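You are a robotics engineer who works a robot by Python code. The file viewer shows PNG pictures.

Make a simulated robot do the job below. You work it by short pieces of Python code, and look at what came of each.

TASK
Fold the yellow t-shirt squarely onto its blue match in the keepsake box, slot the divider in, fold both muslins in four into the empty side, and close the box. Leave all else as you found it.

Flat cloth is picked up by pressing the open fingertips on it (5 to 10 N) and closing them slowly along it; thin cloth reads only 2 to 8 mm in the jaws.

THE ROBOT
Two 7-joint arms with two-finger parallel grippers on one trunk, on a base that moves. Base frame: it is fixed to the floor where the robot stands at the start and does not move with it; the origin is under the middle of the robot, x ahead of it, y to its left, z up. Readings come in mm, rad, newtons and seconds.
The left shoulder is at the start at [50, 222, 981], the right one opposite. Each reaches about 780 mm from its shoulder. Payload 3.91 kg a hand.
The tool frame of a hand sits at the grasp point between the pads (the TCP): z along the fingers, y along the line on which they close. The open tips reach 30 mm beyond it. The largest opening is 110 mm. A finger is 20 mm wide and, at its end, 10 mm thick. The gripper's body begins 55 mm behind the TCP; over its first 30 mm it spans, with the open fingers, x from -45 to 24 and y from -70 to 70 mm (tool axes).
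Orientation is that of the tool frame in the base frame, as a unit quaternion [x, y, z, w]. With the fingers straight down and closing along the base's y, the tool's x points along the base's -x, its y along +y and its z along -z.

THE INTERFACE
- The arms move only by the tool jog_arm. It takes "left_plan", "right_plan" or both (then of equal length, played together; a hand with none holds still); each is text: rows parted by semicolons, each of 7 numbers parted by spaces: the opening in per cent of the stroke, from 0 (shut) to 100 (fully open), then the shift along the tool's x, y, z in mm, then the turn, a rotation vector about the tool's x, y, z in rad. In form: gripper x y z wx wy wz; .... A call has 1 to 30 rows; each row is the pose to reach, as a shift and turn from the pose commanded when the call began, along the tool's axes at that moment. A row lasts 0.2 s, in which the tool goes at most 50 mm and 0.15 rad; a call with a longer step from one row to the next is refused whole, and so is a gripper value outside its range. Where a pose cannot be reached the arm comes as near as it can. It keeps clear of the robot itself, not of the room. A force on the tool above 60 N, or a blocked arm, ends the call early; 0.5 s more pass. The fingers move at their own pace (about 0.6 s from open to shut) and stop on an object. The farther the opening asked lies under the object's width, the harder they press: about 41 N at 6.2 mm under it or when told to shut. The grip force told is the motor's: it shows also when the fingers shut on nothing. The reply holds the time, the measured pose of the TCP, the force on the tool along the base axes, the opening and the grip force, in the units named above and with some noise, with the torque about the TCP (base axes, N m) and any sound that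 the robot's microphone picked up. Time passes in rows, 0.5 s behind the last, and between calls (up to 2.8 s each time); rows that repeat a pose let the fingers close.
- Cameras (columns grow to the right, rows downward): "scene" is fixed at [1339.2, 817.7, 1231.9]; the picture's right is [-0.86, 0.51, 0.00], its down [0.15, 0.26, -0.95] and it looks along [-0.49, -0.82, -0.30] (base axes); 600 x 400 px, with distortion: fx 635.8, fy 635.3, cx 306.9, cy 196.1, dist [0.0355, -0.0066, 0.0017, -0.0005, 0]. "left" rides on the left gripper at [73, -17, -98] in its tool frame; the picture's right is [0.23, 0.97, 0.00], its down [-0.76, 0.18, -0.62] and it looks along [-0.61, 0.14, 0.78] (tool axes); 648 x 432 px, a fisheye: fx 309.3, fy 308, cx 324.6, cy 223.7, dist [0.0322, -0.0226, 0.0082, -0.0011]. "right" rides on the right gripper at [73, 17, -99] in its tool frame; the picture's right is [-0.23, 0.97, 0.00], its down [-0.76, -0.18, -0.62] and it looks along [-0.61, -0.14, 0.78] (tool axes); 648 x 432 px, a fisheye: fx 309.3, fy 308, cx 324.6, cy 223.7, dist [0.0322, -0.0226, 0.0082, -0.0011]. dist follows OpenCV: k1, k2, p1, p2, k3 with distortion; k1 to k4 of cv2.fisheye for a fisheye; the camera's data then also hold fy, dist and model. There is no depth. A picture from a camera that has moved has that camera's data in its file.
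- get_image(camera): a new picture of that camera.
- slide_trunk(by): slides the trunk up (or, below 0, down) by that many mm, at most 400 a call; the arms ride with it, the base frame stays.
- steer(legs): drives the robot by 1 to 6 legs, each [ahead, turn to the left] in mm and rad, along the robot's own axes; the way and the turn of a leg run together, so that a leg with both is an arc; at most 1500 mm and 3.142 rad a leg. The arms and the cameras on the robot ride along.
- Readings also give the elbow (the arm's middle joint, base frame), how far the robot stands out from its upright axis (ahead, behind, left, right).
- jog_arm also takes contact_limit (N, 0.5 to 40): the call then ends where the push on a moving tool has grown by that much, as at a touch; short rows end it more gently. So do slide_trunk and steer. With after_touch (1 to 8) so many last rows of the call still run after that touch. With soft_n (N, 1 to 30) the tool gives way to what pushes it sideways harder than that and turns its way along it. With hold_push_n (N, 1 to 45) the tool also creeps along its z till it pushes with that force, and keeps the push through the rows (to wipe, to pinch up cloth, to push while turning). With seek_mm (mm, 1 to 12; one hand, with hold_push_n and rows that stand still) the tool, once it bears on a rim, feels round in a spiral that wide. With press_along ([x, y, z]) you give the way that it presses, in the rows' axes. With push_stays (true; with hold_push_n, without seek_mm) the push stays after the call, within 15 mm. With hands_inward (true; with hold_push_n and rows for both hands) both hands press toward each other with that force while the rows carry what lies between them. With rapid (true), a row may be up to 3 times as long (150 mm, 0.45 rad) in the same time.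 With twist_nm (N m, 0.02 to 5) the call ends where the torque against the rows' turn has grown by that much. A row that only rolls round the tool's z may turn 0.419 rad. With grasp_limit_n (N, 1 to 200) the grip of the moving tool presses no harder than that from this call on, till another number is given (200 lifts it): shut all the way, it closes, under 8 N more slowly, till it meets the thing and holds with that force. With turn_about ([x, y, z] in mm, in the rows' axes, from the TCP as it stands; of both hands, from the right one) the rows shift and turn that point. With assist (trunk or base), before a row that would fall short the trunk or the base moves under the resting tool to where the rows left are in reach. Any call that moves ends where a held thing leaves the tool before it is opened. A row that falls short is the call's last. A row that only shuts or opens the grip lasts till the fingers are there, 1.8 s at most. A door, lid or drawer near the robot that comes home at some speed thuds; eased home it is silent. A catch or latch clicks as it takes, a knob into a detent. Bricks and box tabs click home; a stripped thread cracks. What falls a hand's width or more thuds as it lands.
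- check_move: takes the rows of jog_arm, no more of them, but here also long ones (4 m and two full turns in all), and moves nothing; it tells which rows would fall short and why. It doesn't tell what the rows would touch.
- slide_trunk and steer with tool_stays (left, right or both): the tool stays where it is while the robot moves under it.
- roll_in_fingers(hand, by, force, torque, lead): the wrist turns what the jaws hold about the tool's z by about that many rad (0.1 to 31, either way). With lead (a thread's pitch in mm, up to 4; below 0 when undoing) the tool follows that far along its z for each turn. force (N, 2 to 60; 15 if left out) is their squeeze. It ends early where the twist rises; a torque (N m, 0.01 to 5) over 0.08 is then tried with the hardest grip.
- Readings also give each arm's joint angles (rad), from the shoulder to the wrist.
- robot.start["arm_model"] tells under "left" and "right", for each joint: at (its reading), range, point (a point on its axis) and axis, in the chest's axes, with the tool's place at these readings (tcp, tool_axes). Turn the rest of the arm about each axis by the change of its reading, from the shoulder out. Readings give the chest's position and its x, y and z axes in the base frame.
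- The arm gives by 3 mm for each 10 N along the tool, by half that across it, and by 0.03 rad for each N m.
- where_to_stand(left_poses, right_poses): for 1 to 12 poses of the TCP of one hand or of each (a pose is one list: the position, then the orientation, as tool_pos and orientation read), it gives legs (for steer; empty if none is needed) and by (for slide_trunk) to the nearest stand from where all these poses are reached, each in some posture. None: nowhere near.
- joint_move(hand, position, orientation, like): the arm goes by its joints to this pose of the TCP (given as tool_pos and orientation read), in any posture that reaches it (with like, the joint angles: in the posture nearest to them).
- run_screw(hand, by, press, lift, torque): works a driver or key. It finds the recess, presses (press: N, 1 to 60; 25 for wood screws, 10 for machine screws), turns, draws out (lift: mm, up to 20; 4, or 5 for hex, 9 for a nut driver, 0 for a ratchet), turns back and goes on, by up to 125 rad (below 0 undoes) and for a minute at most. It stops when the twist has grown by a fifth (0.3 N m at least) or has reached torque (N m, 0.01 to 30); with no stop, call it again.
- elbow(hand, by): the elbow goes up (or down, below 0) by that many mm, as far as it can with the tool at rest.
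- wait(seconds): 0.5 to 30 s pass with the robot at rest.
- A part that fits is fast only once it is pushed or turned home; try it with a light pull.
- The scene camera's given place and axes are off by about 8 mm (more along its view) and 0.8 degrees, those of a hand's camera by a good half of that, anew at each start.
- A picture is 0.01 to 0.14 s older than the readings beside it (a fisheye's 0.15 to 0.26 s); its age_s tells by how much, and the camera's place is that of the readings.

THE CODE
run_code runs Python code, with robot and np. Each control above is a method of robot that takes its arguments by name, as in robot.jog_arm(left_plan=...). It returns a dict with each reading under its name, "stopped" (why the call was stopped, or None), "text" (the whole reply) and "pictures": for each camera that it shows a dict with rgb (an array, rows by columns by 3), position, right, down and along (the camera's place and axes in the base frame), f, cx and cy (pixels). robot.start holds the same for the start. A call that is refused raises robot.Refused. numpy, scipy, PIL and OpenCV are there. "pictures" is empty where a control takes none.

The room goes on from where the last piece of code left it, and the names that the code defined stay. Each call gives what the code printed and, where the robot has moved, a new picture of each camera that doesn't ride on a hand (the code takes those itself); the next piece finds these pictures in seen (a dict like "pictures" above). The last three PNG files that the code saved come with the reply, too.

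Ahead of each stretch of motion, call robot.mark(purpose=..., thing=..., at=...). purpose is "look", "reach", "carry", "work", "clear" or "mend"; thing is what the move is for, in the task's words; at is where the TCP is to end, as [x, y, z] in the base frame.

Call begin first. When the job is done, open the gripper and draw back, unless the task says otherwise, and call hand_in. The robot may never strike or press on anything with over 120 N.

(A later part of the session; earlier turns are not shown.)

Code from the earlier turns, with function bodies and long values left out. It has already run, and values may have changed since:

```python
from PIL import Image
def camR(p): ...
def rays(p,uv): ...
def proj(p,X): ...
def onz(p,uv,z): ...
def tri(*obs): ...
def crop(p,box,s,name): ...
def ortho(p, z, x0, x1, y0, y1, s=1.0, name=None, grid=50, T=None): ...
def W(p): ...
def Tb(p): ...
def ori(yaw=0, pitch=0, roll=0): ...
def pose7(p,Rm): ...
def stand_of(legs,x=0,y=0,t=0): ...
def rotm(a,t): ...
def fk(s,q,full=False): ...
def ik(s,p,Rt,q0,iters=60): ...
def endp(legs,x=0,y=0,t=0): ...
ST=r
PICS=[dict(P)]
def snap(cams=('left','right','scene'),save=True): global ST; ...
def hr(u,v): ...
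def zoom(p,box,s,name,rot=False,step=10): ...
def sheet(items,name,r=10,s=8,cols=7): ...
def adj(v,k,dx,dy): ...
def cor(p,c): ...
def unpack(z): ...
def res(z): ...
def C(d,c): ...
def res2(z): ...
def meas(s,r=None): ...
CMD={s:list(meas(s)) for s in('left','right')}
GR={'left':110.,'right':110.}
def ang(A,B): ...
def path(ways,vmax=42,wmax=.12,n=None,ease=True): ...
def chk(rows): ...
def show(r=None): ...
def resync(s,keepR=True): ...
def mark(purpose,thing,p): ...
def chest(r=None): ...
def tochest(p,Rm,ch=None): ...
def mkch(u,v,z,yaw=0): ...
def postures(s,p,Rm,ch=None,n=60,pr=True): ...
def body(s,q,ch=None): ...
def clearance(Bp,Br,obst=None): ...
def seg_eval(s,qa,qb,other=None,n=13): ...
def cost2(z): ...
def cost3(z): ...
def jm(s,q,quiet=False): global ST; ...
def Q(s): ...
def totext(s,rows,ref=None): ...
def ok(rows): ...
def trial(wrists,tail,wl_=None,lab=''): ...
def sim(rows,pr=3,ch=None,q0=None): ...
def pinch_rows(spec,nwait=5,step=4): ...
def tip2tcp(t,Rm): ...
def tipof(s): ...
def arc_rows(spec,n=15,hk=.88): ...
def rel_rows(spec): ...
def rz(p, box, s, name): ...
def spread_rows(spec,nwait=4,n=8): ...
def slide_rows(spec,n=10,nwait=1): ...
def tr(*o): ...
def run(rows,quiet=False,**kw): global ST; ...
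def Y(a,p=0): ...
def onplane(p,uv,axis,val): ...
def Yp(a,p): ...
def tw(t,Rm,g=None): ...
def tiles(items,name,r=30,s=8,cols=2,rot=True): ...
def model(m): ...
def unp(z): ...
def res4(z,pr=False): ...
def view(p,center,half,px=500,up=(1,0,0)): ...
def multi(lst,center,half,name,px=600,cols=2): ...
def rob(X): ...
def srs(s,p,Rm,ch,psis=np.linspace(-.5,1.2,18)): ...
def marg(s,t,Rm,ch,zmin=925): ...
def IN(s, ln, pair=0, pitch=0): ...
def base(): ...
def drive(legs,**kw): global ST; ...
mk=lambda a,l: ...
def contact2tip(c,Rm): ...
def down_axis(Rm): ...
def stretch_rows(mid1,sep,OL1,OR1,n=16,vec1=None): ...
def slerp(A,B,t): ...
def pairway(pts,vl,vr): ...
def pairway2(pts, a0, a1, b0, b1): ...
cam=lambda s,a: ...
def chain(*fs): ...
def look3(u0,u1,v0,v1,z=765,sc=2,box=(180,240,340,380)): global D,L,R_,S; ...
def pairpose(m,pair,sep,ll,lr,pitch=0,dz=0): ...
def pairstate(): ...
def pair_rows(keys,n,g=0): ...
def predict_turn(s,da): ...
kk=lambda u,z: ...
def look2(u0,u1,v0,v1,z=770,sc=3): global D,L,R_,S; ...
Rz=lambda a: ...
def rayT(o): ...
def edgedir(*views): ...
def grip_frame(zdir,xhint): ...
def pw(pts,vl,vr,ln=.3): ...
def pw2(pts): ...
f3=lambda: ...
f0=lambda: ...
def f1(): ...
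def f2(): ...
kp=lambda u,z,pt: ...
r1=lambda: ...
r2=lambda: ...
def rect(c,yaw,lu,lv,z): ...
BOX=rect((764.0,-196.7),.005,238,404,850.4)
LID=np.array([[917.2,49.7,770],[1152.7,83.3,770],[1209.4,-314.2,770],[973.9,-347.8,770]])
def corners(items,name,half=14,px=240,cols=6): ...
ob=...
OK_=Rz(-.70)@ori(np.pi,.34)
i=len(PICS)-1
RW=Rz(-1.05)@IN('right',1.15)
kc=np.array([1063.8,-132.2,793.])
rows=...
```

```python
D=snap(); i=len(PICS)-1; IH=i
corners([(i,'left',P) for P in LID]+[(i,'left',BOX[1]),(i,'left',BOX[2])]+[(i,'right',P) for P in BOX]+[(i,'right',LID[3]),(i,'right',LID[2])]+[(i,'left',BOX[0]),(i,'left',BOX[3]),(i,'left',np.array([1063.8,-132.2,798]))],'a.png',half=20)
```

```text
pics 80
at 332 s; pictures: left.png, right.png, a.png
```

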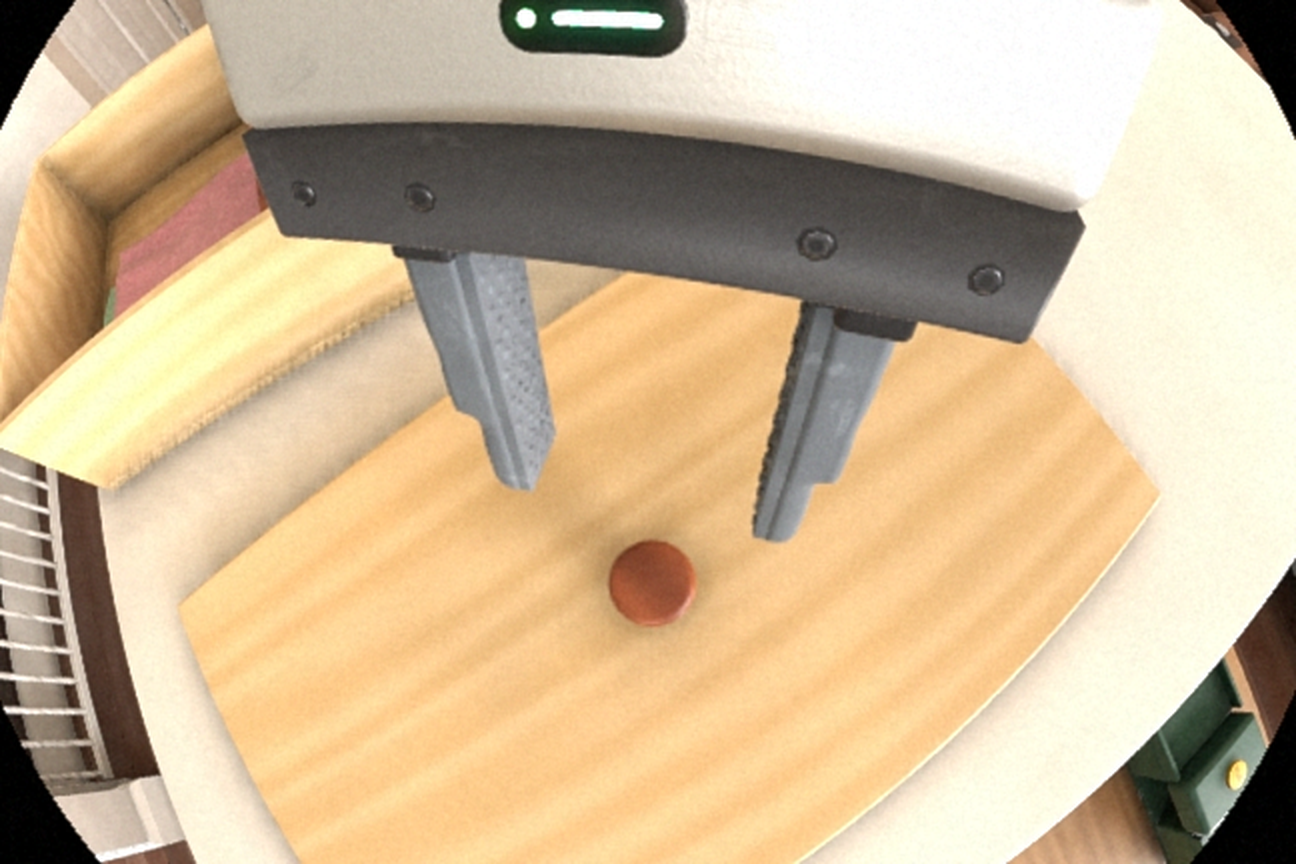

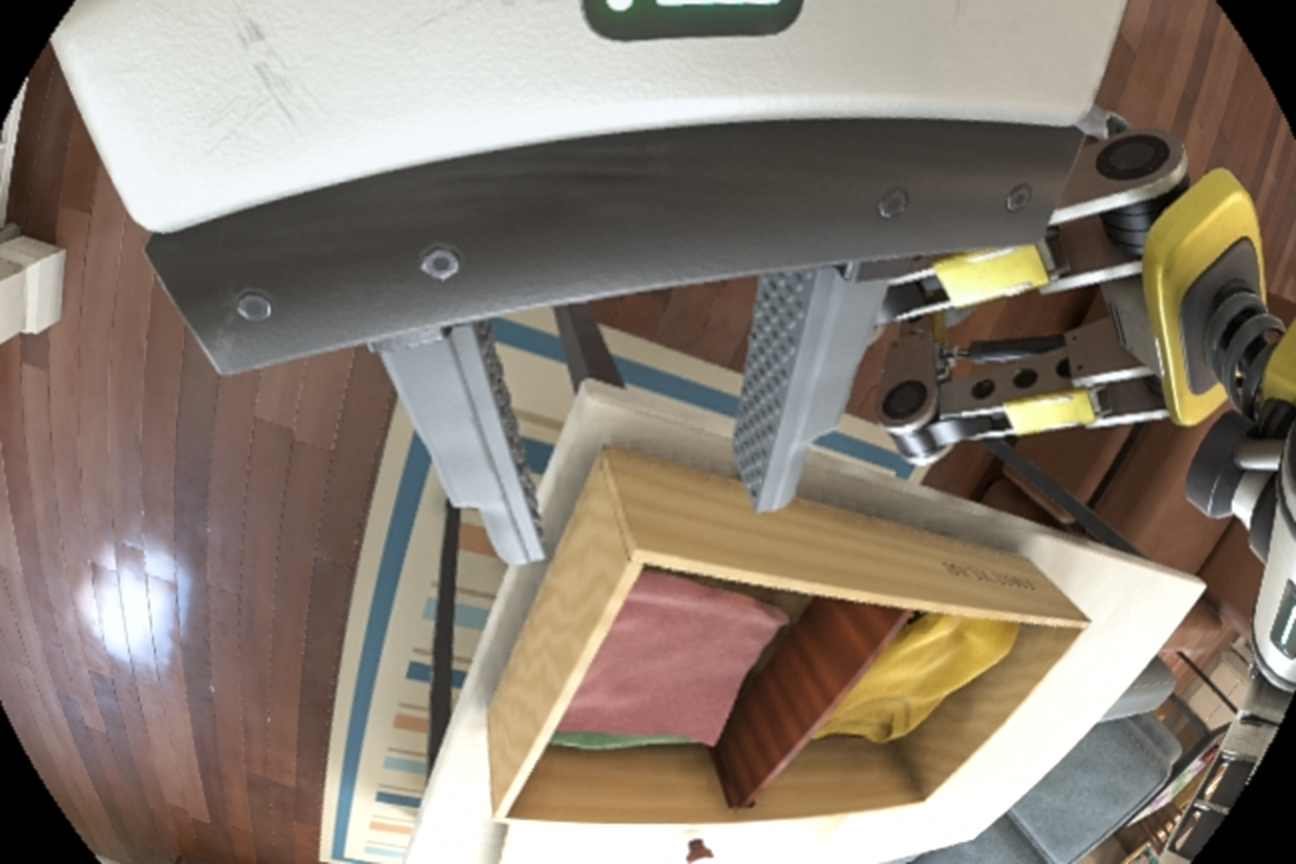

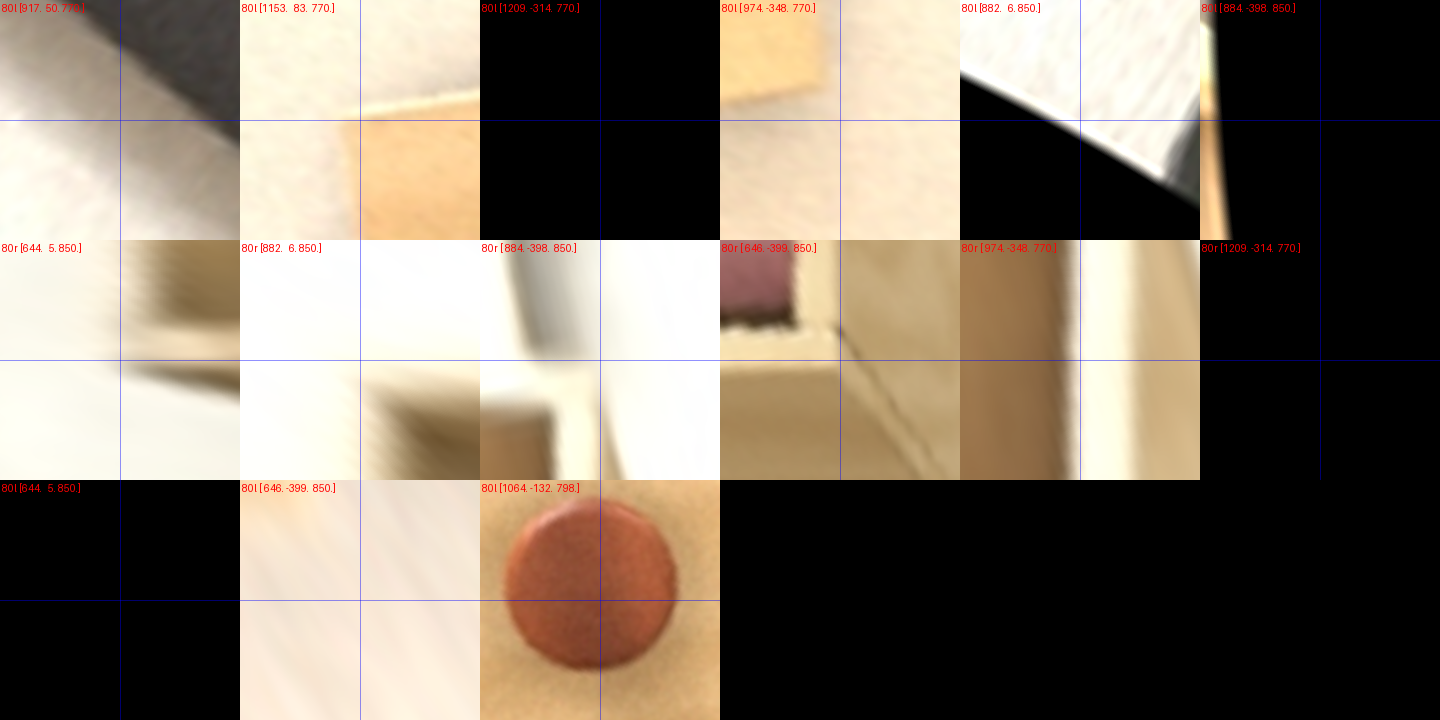

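```python
kc=np.array([1065.8,-131.0,793.]); t=kc+15*OK_[:,2]
rows=path({'left':[tw(t,OK_,44)]},vmax=22)
p=rows['left'][-1][0]; rows['left']+=[(p,OK_,34),(p,OK_,0),(p,OK_,0)]
if ok(rows):
    mark('reach','lid of the keepsake box',p); run(rows,grasp_limit_n=200)
```

```text
check 8 rows: every row is in reach
left  pos [1061.1 -129.1  807.3] err [-0.9 -1.3  0.2] aerr 0.007 F [0.2 0.2 0.2] grip 29.0 41.4N elbow [ 834.  135. 1026.] q [1.766, -0.059, -2.236, 0.586, -0.983, 1.065, 0.276]
right pos [ 557.  -454.9  938.8] err [ 0.7 -1.2  1.5] aerr 0.008 F [ 0.9 -0.5  0.1] grip 49.8 0.1N elbow [ 202. -342.  981.] q [1.595, 1.906, -1.468, 1.639, -0.48, 1.316, -1.311]
stopped: None | chest [444. 108. 980.] | time_s: 334.0 / left joints allow a turn about the tool's z of: [3.316, -2.793]
at 334 s; pictures: scene
```

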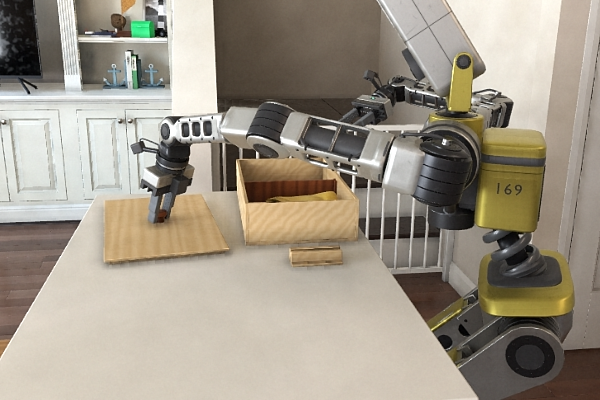

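```python
D=snap(); IG=len(PICS)-1; i=IG; PG,RGm=meas('left'); print(ST['text'][:420])
corners([(i,'left',P) for P in LID]+[(i,'scene',P) for P in LID[:2]],'a.png',half=20)
```

```text
pics 81
time_s: 334.0
left_tool_pos: [940.6, -507.8, 807.3]
left_orientation: [0.845, -0.507, 0.145, 0.086]
left_wrist_force: [0.3, 0.1, 0.2]
left_mean force: [0.42, 0.19, 0.35]
left_wrist_torque: [-0.05, 0.2, -0.07]
left_grip_width: 29.0
left_grip_force: 41.4
left_joint angles: [1.766, -0.059, -2.236, 0.586, -0.983, 1.065, 0.276]
left_elbow: [826.0, -179.0, 1026.0]
right_tool_pos: [352.3, -626.9, 938.8]
right_orientation: [
at 334 s; pictures: left.png, right.png, a.png
```

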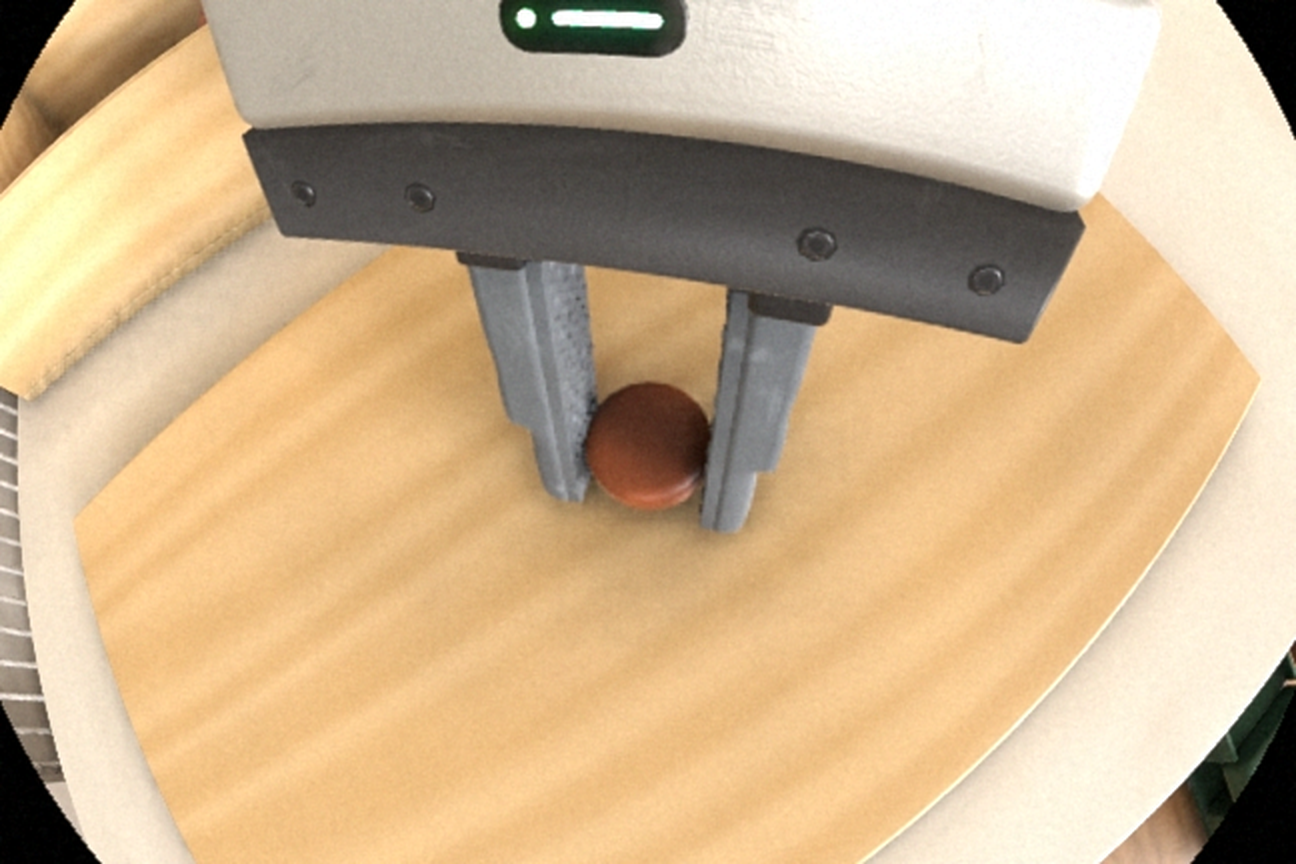

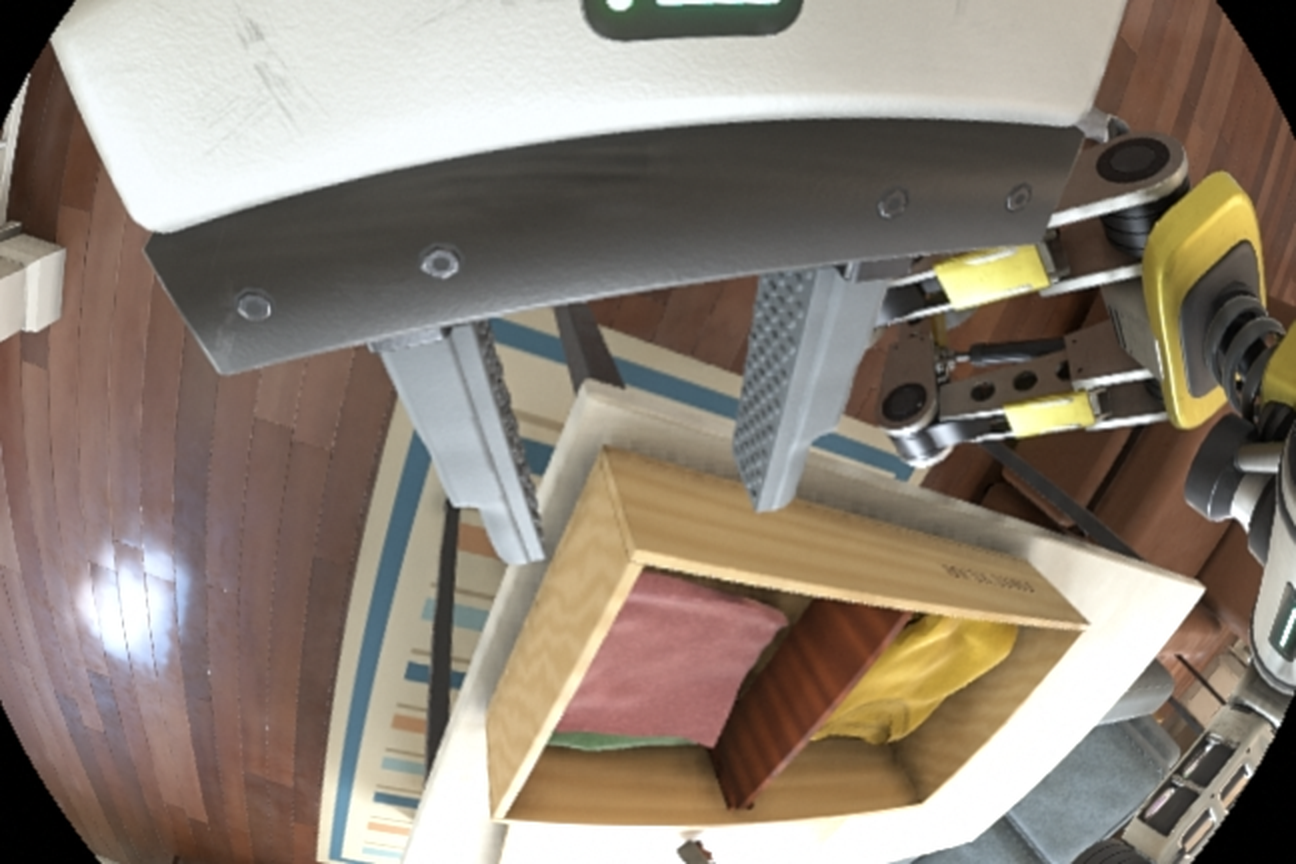

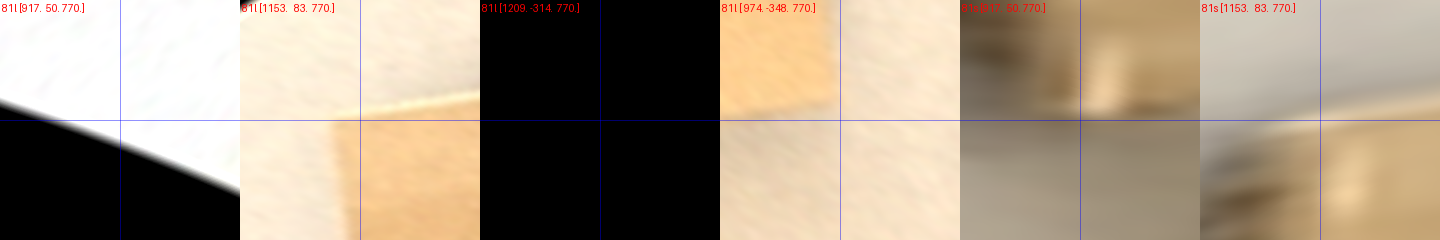

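```python
Pc,Rc=CMD['left'][0].copy(),CMD['left'][1].copy()
KN=np.array([1065.3,-130.2,793.]); dy=-.141
def lidpose(c,dyaw,dz): return (np.array([c[0],c[1],KN[2]+dz])+Rz(dyaw)@(Pc-KN),Rz(dyaw)@Rc,0)
rows=path({'left':[lidpose(KN,0,45),lidpose(KN+[-8,-2,0],-.02,105),lidpose((980,-152),-.08,128),lidpose((790,-192),dy,124),lidpose((764,-196.7),dy,102)]},vmax=26)
print([np.round(a[0]-Pc).tolist() for a in rows['left']])
if ok(rows):
    mark('carry','lid of the keepsake box',rows['left'][-1][0]); run(rows)
```

```text
[[0.0, 0.0, 14.0], [0.0, 0.0, 38.0], [-1.0, -0.0, 63.0], [-4.0, -1.0, 88.0], [-12.0, -3.0, 110.0], [-34.0, -9.0, 120.0], [-58.0, -15.0, 125.0], [-82.0, -21.0, 128.0], [-106.0, -26.0, 128.0], [-130.0, -32.0, 128.0], [-154.0, -37.0, 128.0], [-178.0, -42.0, 127.0], [-203.0, -47.0, 127.0], [-227.0, -52.0, 126.0], [-251.0, -57.0, 125.0], [-275.0, -61.0, 124.0], [-294.0, -65.0, 109.0], [-301.0, -66.0, 102.0]]
check 18 rows: every row is in reach
left  pos [ 760.2 -193.3  908.4] err [-0.9  0.5 -0.7] aerr 0.005 F [ 0.6  0.9 -3.6] grip 29.0 40.8N elbow [ 745.  128. 1173.] q [2.335, -0.204, -2.03, 1.431, -0.977, 1.016, 1.0]
right pos [ 557.1 -454.9  938.7] err [ 0.9 -1.3  1.4] aerr 0.008 F [ 1.  -0.8  0.5] grip 49.8 0.1N elbow [ 203. -342.  981.] q [1.595, 1.906, -1.468, 1.639, -0.48, 1.316, -1.311]
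stopped: None | chest [444. 108. 980.] | time_s: 338.0 / left joints allow a turn about the tool's z of: [4.014, -1.745]
at 338 s; pictures: scene
```

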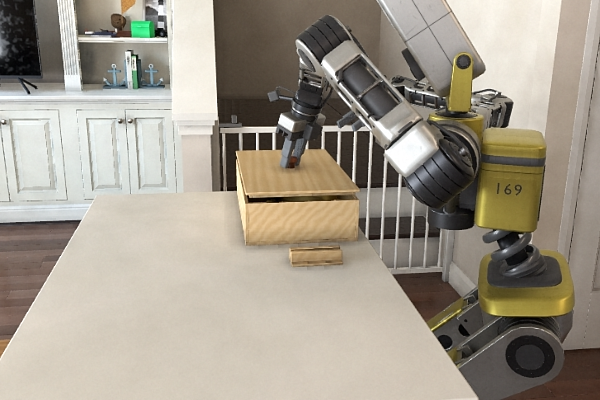

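```python
D=snap(); i=len(PICS)-1; zoom(D['scene'],(220,120,380,260),7,'a.png')
```

```text
pics 82
at 338 s; pictures: left.png, right.png, a.png
```

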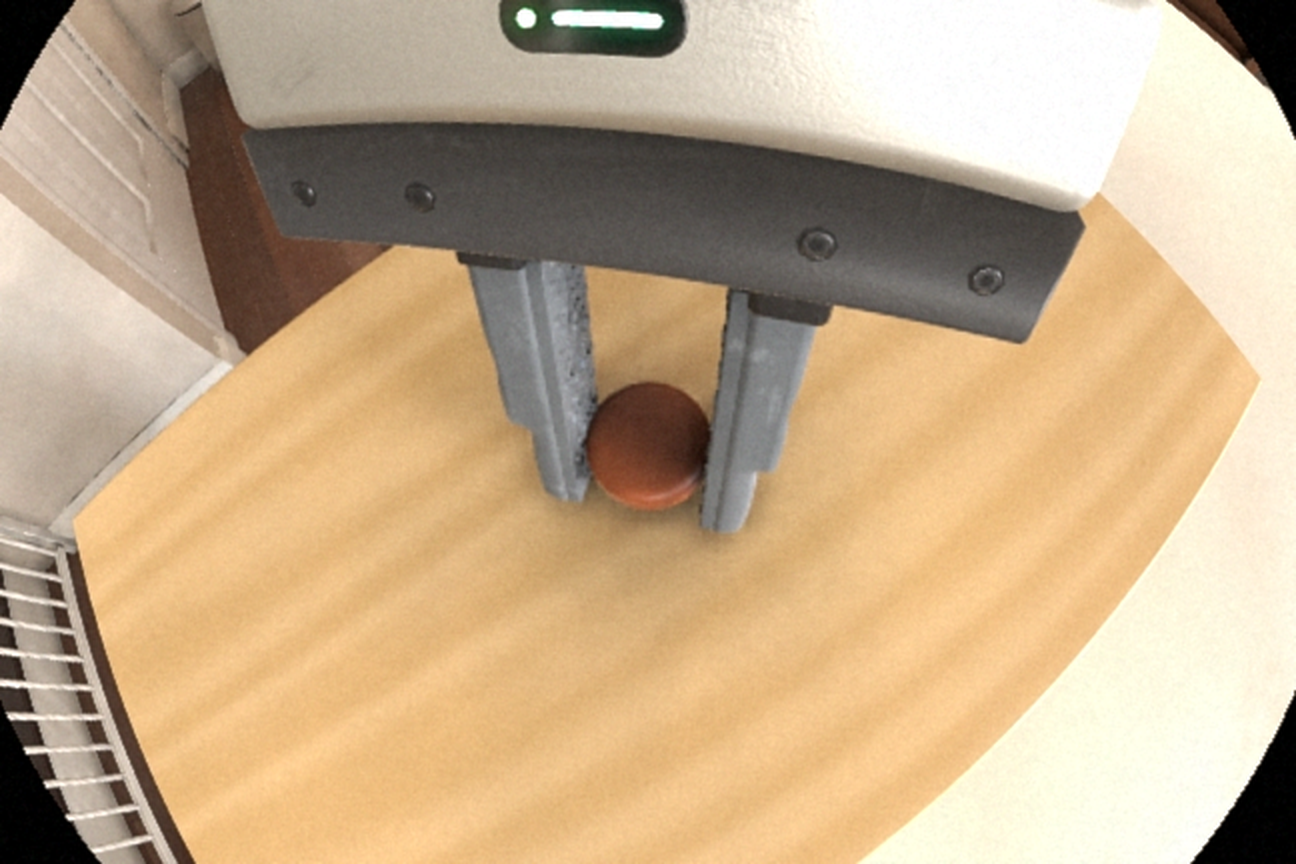

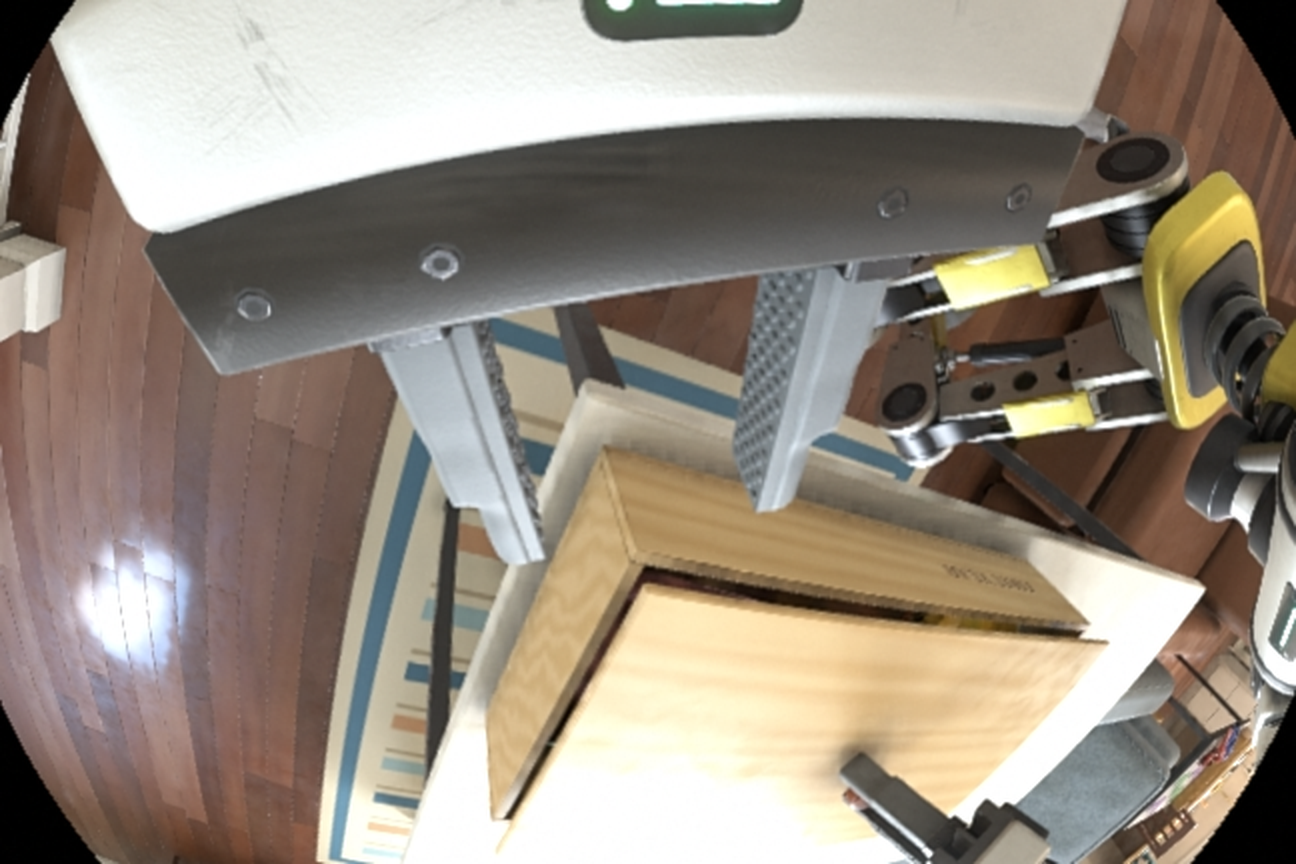

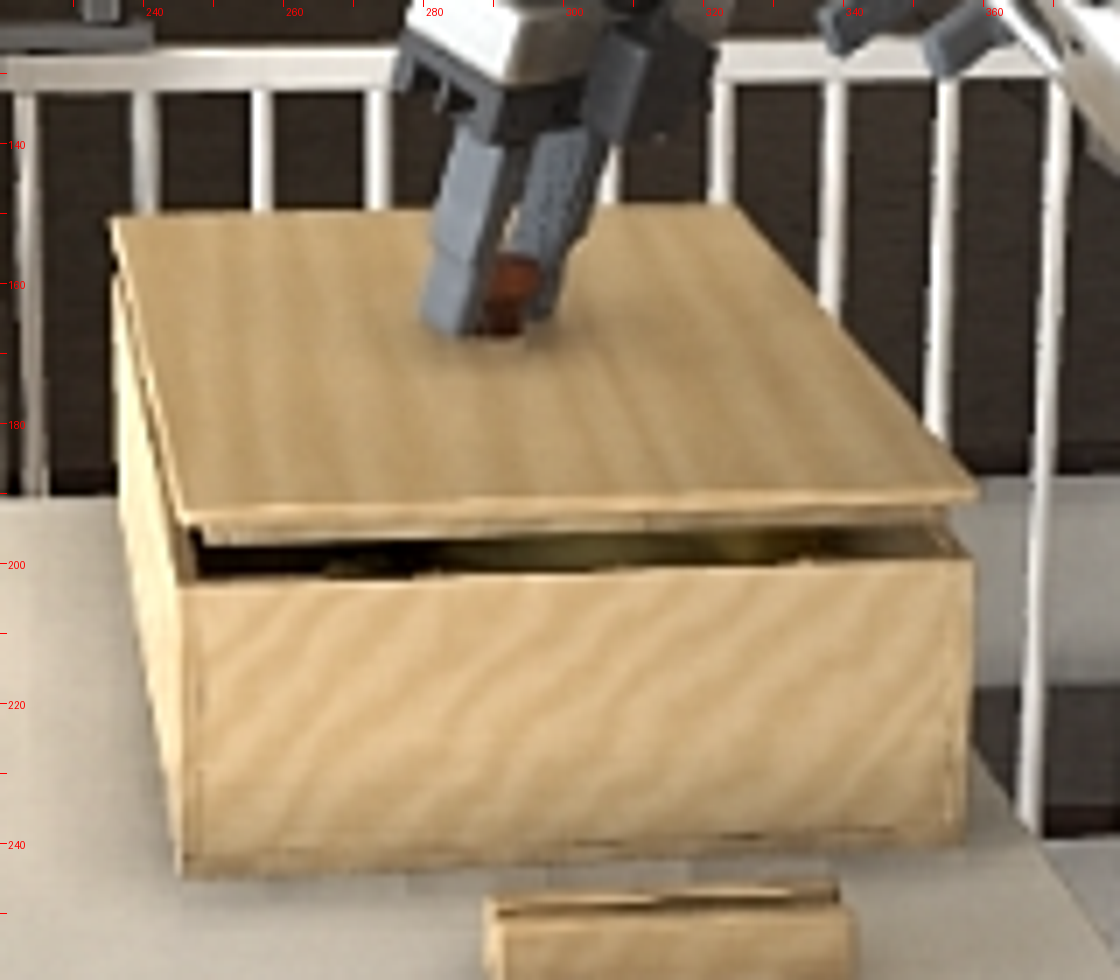

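```python
print(dy, CMD['left'][0], Tb(CMD['left'][0]), GR)
D=snap()
print(len(PICS))
print(BOX)
```

```text
-0.141 [ 761.05 -193.83  909.14] [779.25  97.61 909.14] {'left': 0.0, 'right': 50.0}
pics 83
84
[[ 643.99    4.7   850.4 ]
 [ 881.99    5.89  850.4 ]
 [ 884.01 -398.1   850.4 ]
 [ 646.01 -399.29  850.4 ]]
at 338 s; pictures: left.png, right.png
```

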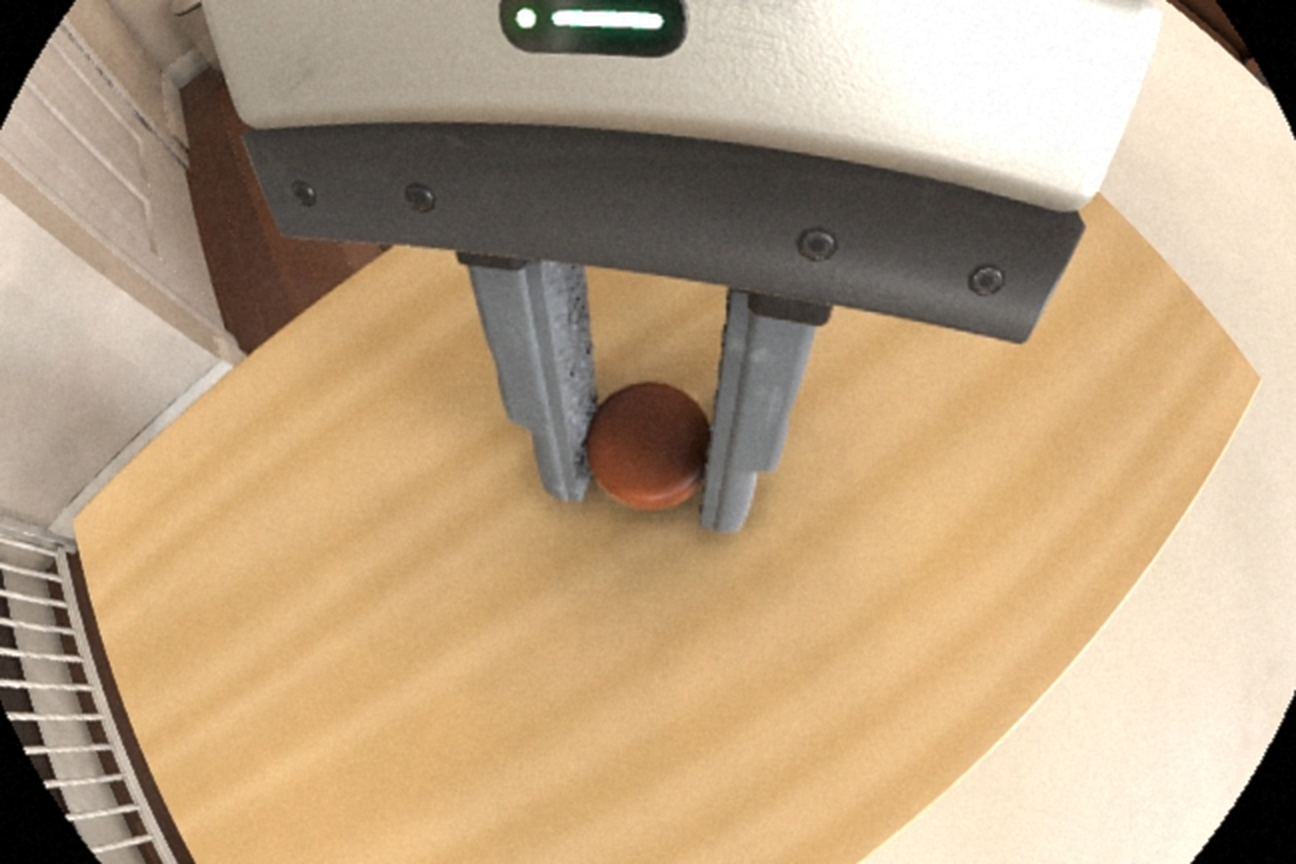

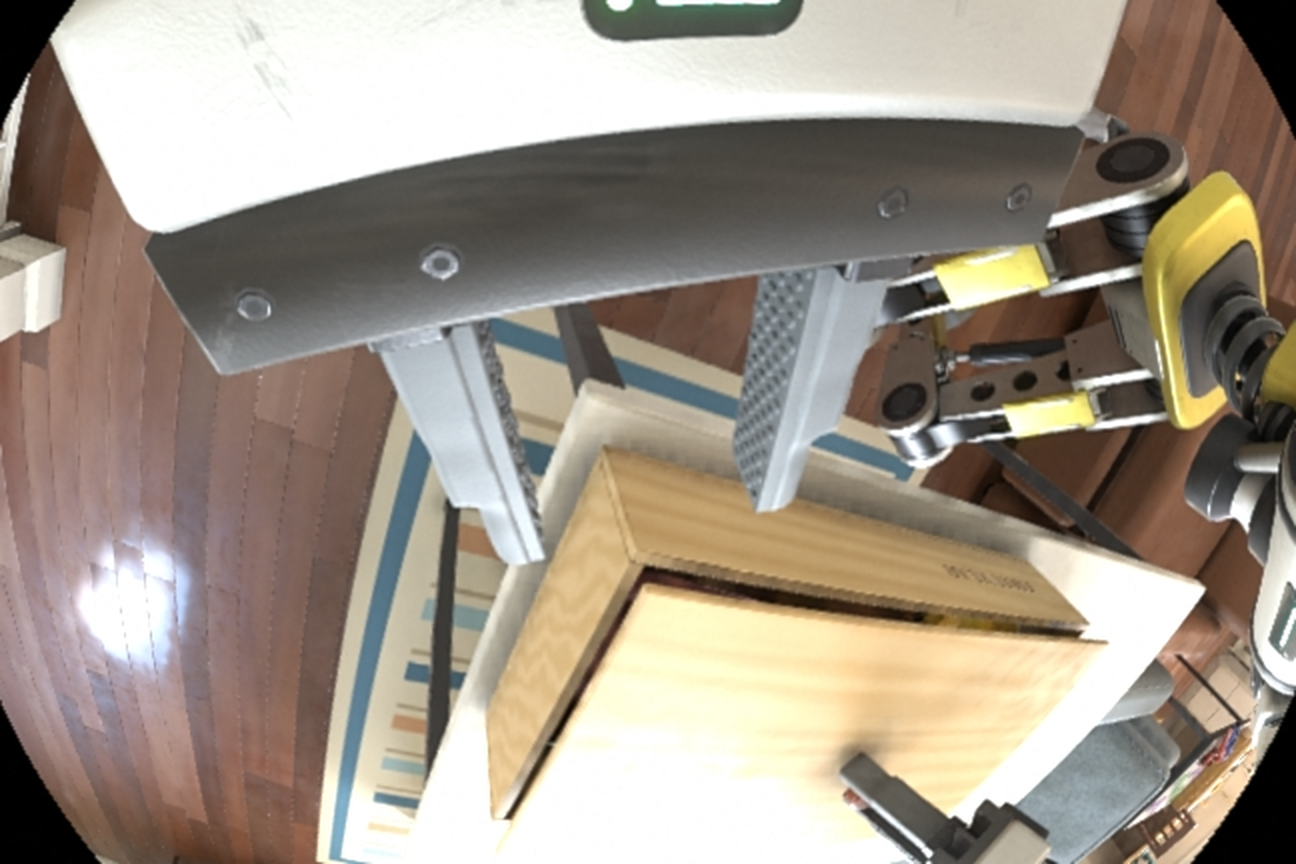

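```python
zt=760+10+101.3
L=[np.array([b[0],b[1],zt]) for b in BOX]
items=[(83,'right',BOX[0]),(83,'right',L[0]),(83,'right',BOX[3]),(83,'right',L[3]),(83,'right',BOX[2]),(83,'right',L[2]),
       (83,'scene',BOX[0]),(83,'scene',L[0]),(83,'scene',BOX[1]),(83,'scene',L[1]),(83,'scene',BOX[2]),(83,'scene',L[2]),
       (83,'left',L[0]),(83,'left',L[1]),(83,'left',L[2]),(83,'left',L[3])]
corners(items,'c.png',half=20)
Image.fromarray(D['scene']['rgb']).resize((1200,800),Image.LANCZOS).save('s.png')
```

```text
at 338 s; pictures: c.png, s.png
```

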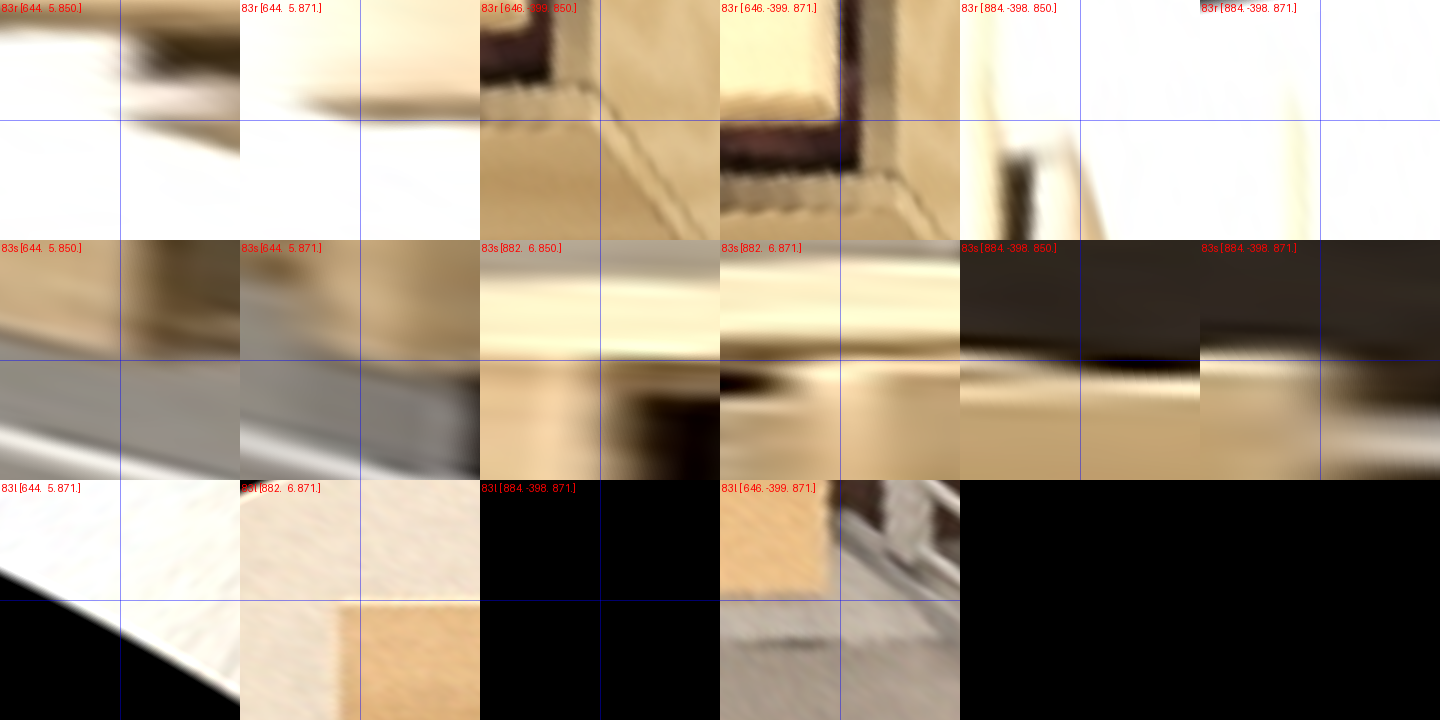

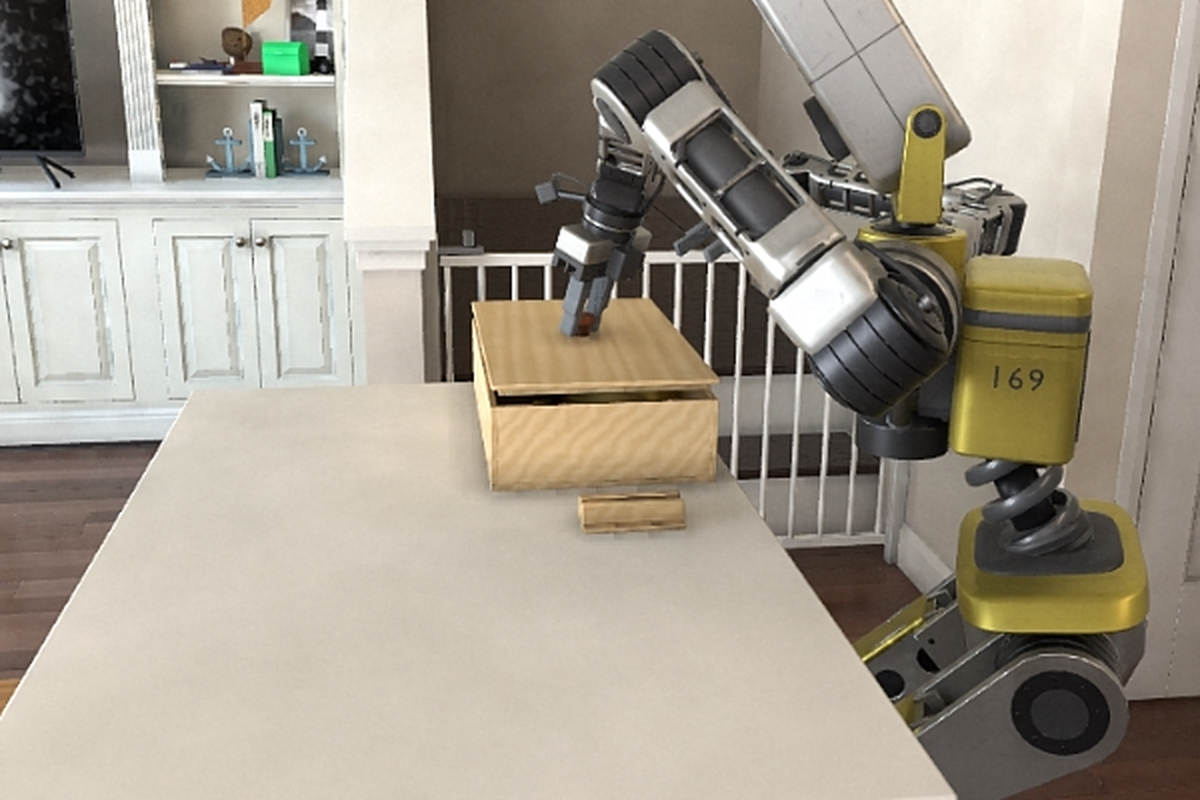

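```python
tgt=lidpose((764,-196.7),dy,81)
mark('carry','box lid',lidpose((764,-196.7),dy,85)[0])
r=run(path({'left':[tgt]},vmax=4),contact_limit=7)
print(r['text'])
```

```text
left  pos [ 760.6 -193.7  891.2] err [-0.5  0.1  3.1] aerr 0.006 F [1.7 1.  3.1] grip 29.0 41.1N elbow [ 747.  123. 1168.] q [2.313, -0.215, -2.054, 1.45, -1.002, 0.976, 1.026]
right pos [ 557.  -454.7  939. ] err [ 0.8 -1.1  1.7] aerr 0.006 F [ 0.9 -0.5  0.5] grip 49.8 0.0N elbow [ 203. -342.  981.] q [1.595, 1.908, -1.468, 1.639, -0.48, 1.316, -1.311]
stopped: None | chest [444. 109. 981.] | time_s: 339.6 / left joints allow a turn about the tool's z of: [4.014, -1.745]
time_s: 339.6
left_tool_pos: [637.2, -458.2, 891.2]
left_orientation: [0.808, -0.565, 0.139, 0.096]
left_wrist_force: [1.9, 0.3, 3.1]
left_wrist_torque: [-0.07, 0.09, -0.11]
left_grip_width: 29.0
left_grip_force: 41.1
left_joint angles: [2.313, -0.215, -2.054, 1.45, -1.002, 0.976, 1.026]
left_elbow: [740.0, -158.0, 1168.0]
right_tool_pos: [352.4, -626.8, 939.0]
right_orientation: [0.838, 0.064, 0.541, -0.039]
right_wrist_force: [0.6, -0.8, 0.5]
right_wrist_torque: [-0.48, 0.29, 0.14]
right_grip_width: 49.8
right_grip_force: 0.0
right_joint angles: [1.595, 1.908, -1.468, 1.639, -0.48, 1.316, -1.311]
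right_elbow: [64.0, -392.0, 981.0]
left joints allow a turn about the tool's z of: [4.014, -1.745]
trunk travel left (down, up): [-223.0, 259.0]
robot x, y, heading: [453.5, -62.5, -0.81]
stands out: [470.0, 290.0, 290.0, 660.0]
chest position: [452.8, -61.1, 980.6]
chest axes: [[0.6899, -0.7239, 0.0001], [0.7239, 0.6899, -0.0002], [0.0001, 0.0002, 1.0]]
at 340 s; pictures: scene
```

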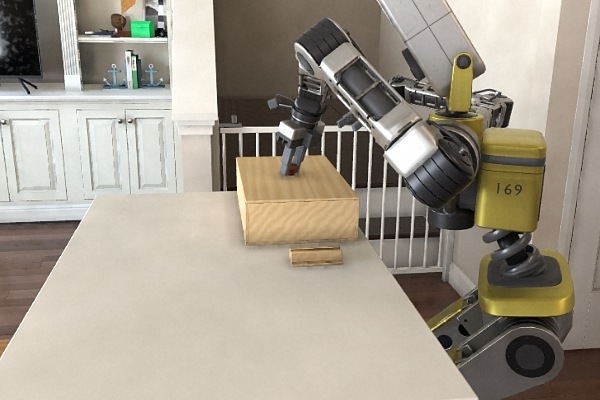

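```python
D=snap()
zoom(D['scene'],(225,140,375,270),8,'s.png')
im=Image.fromarray(D['right']['rgb']).crop((220,200,600,432)).resize((1520,928),Image.LANCZOS); im.save('r.png')
```

```text
pics 84
at 340 s; pictures: right.png, s.png, r.png
```

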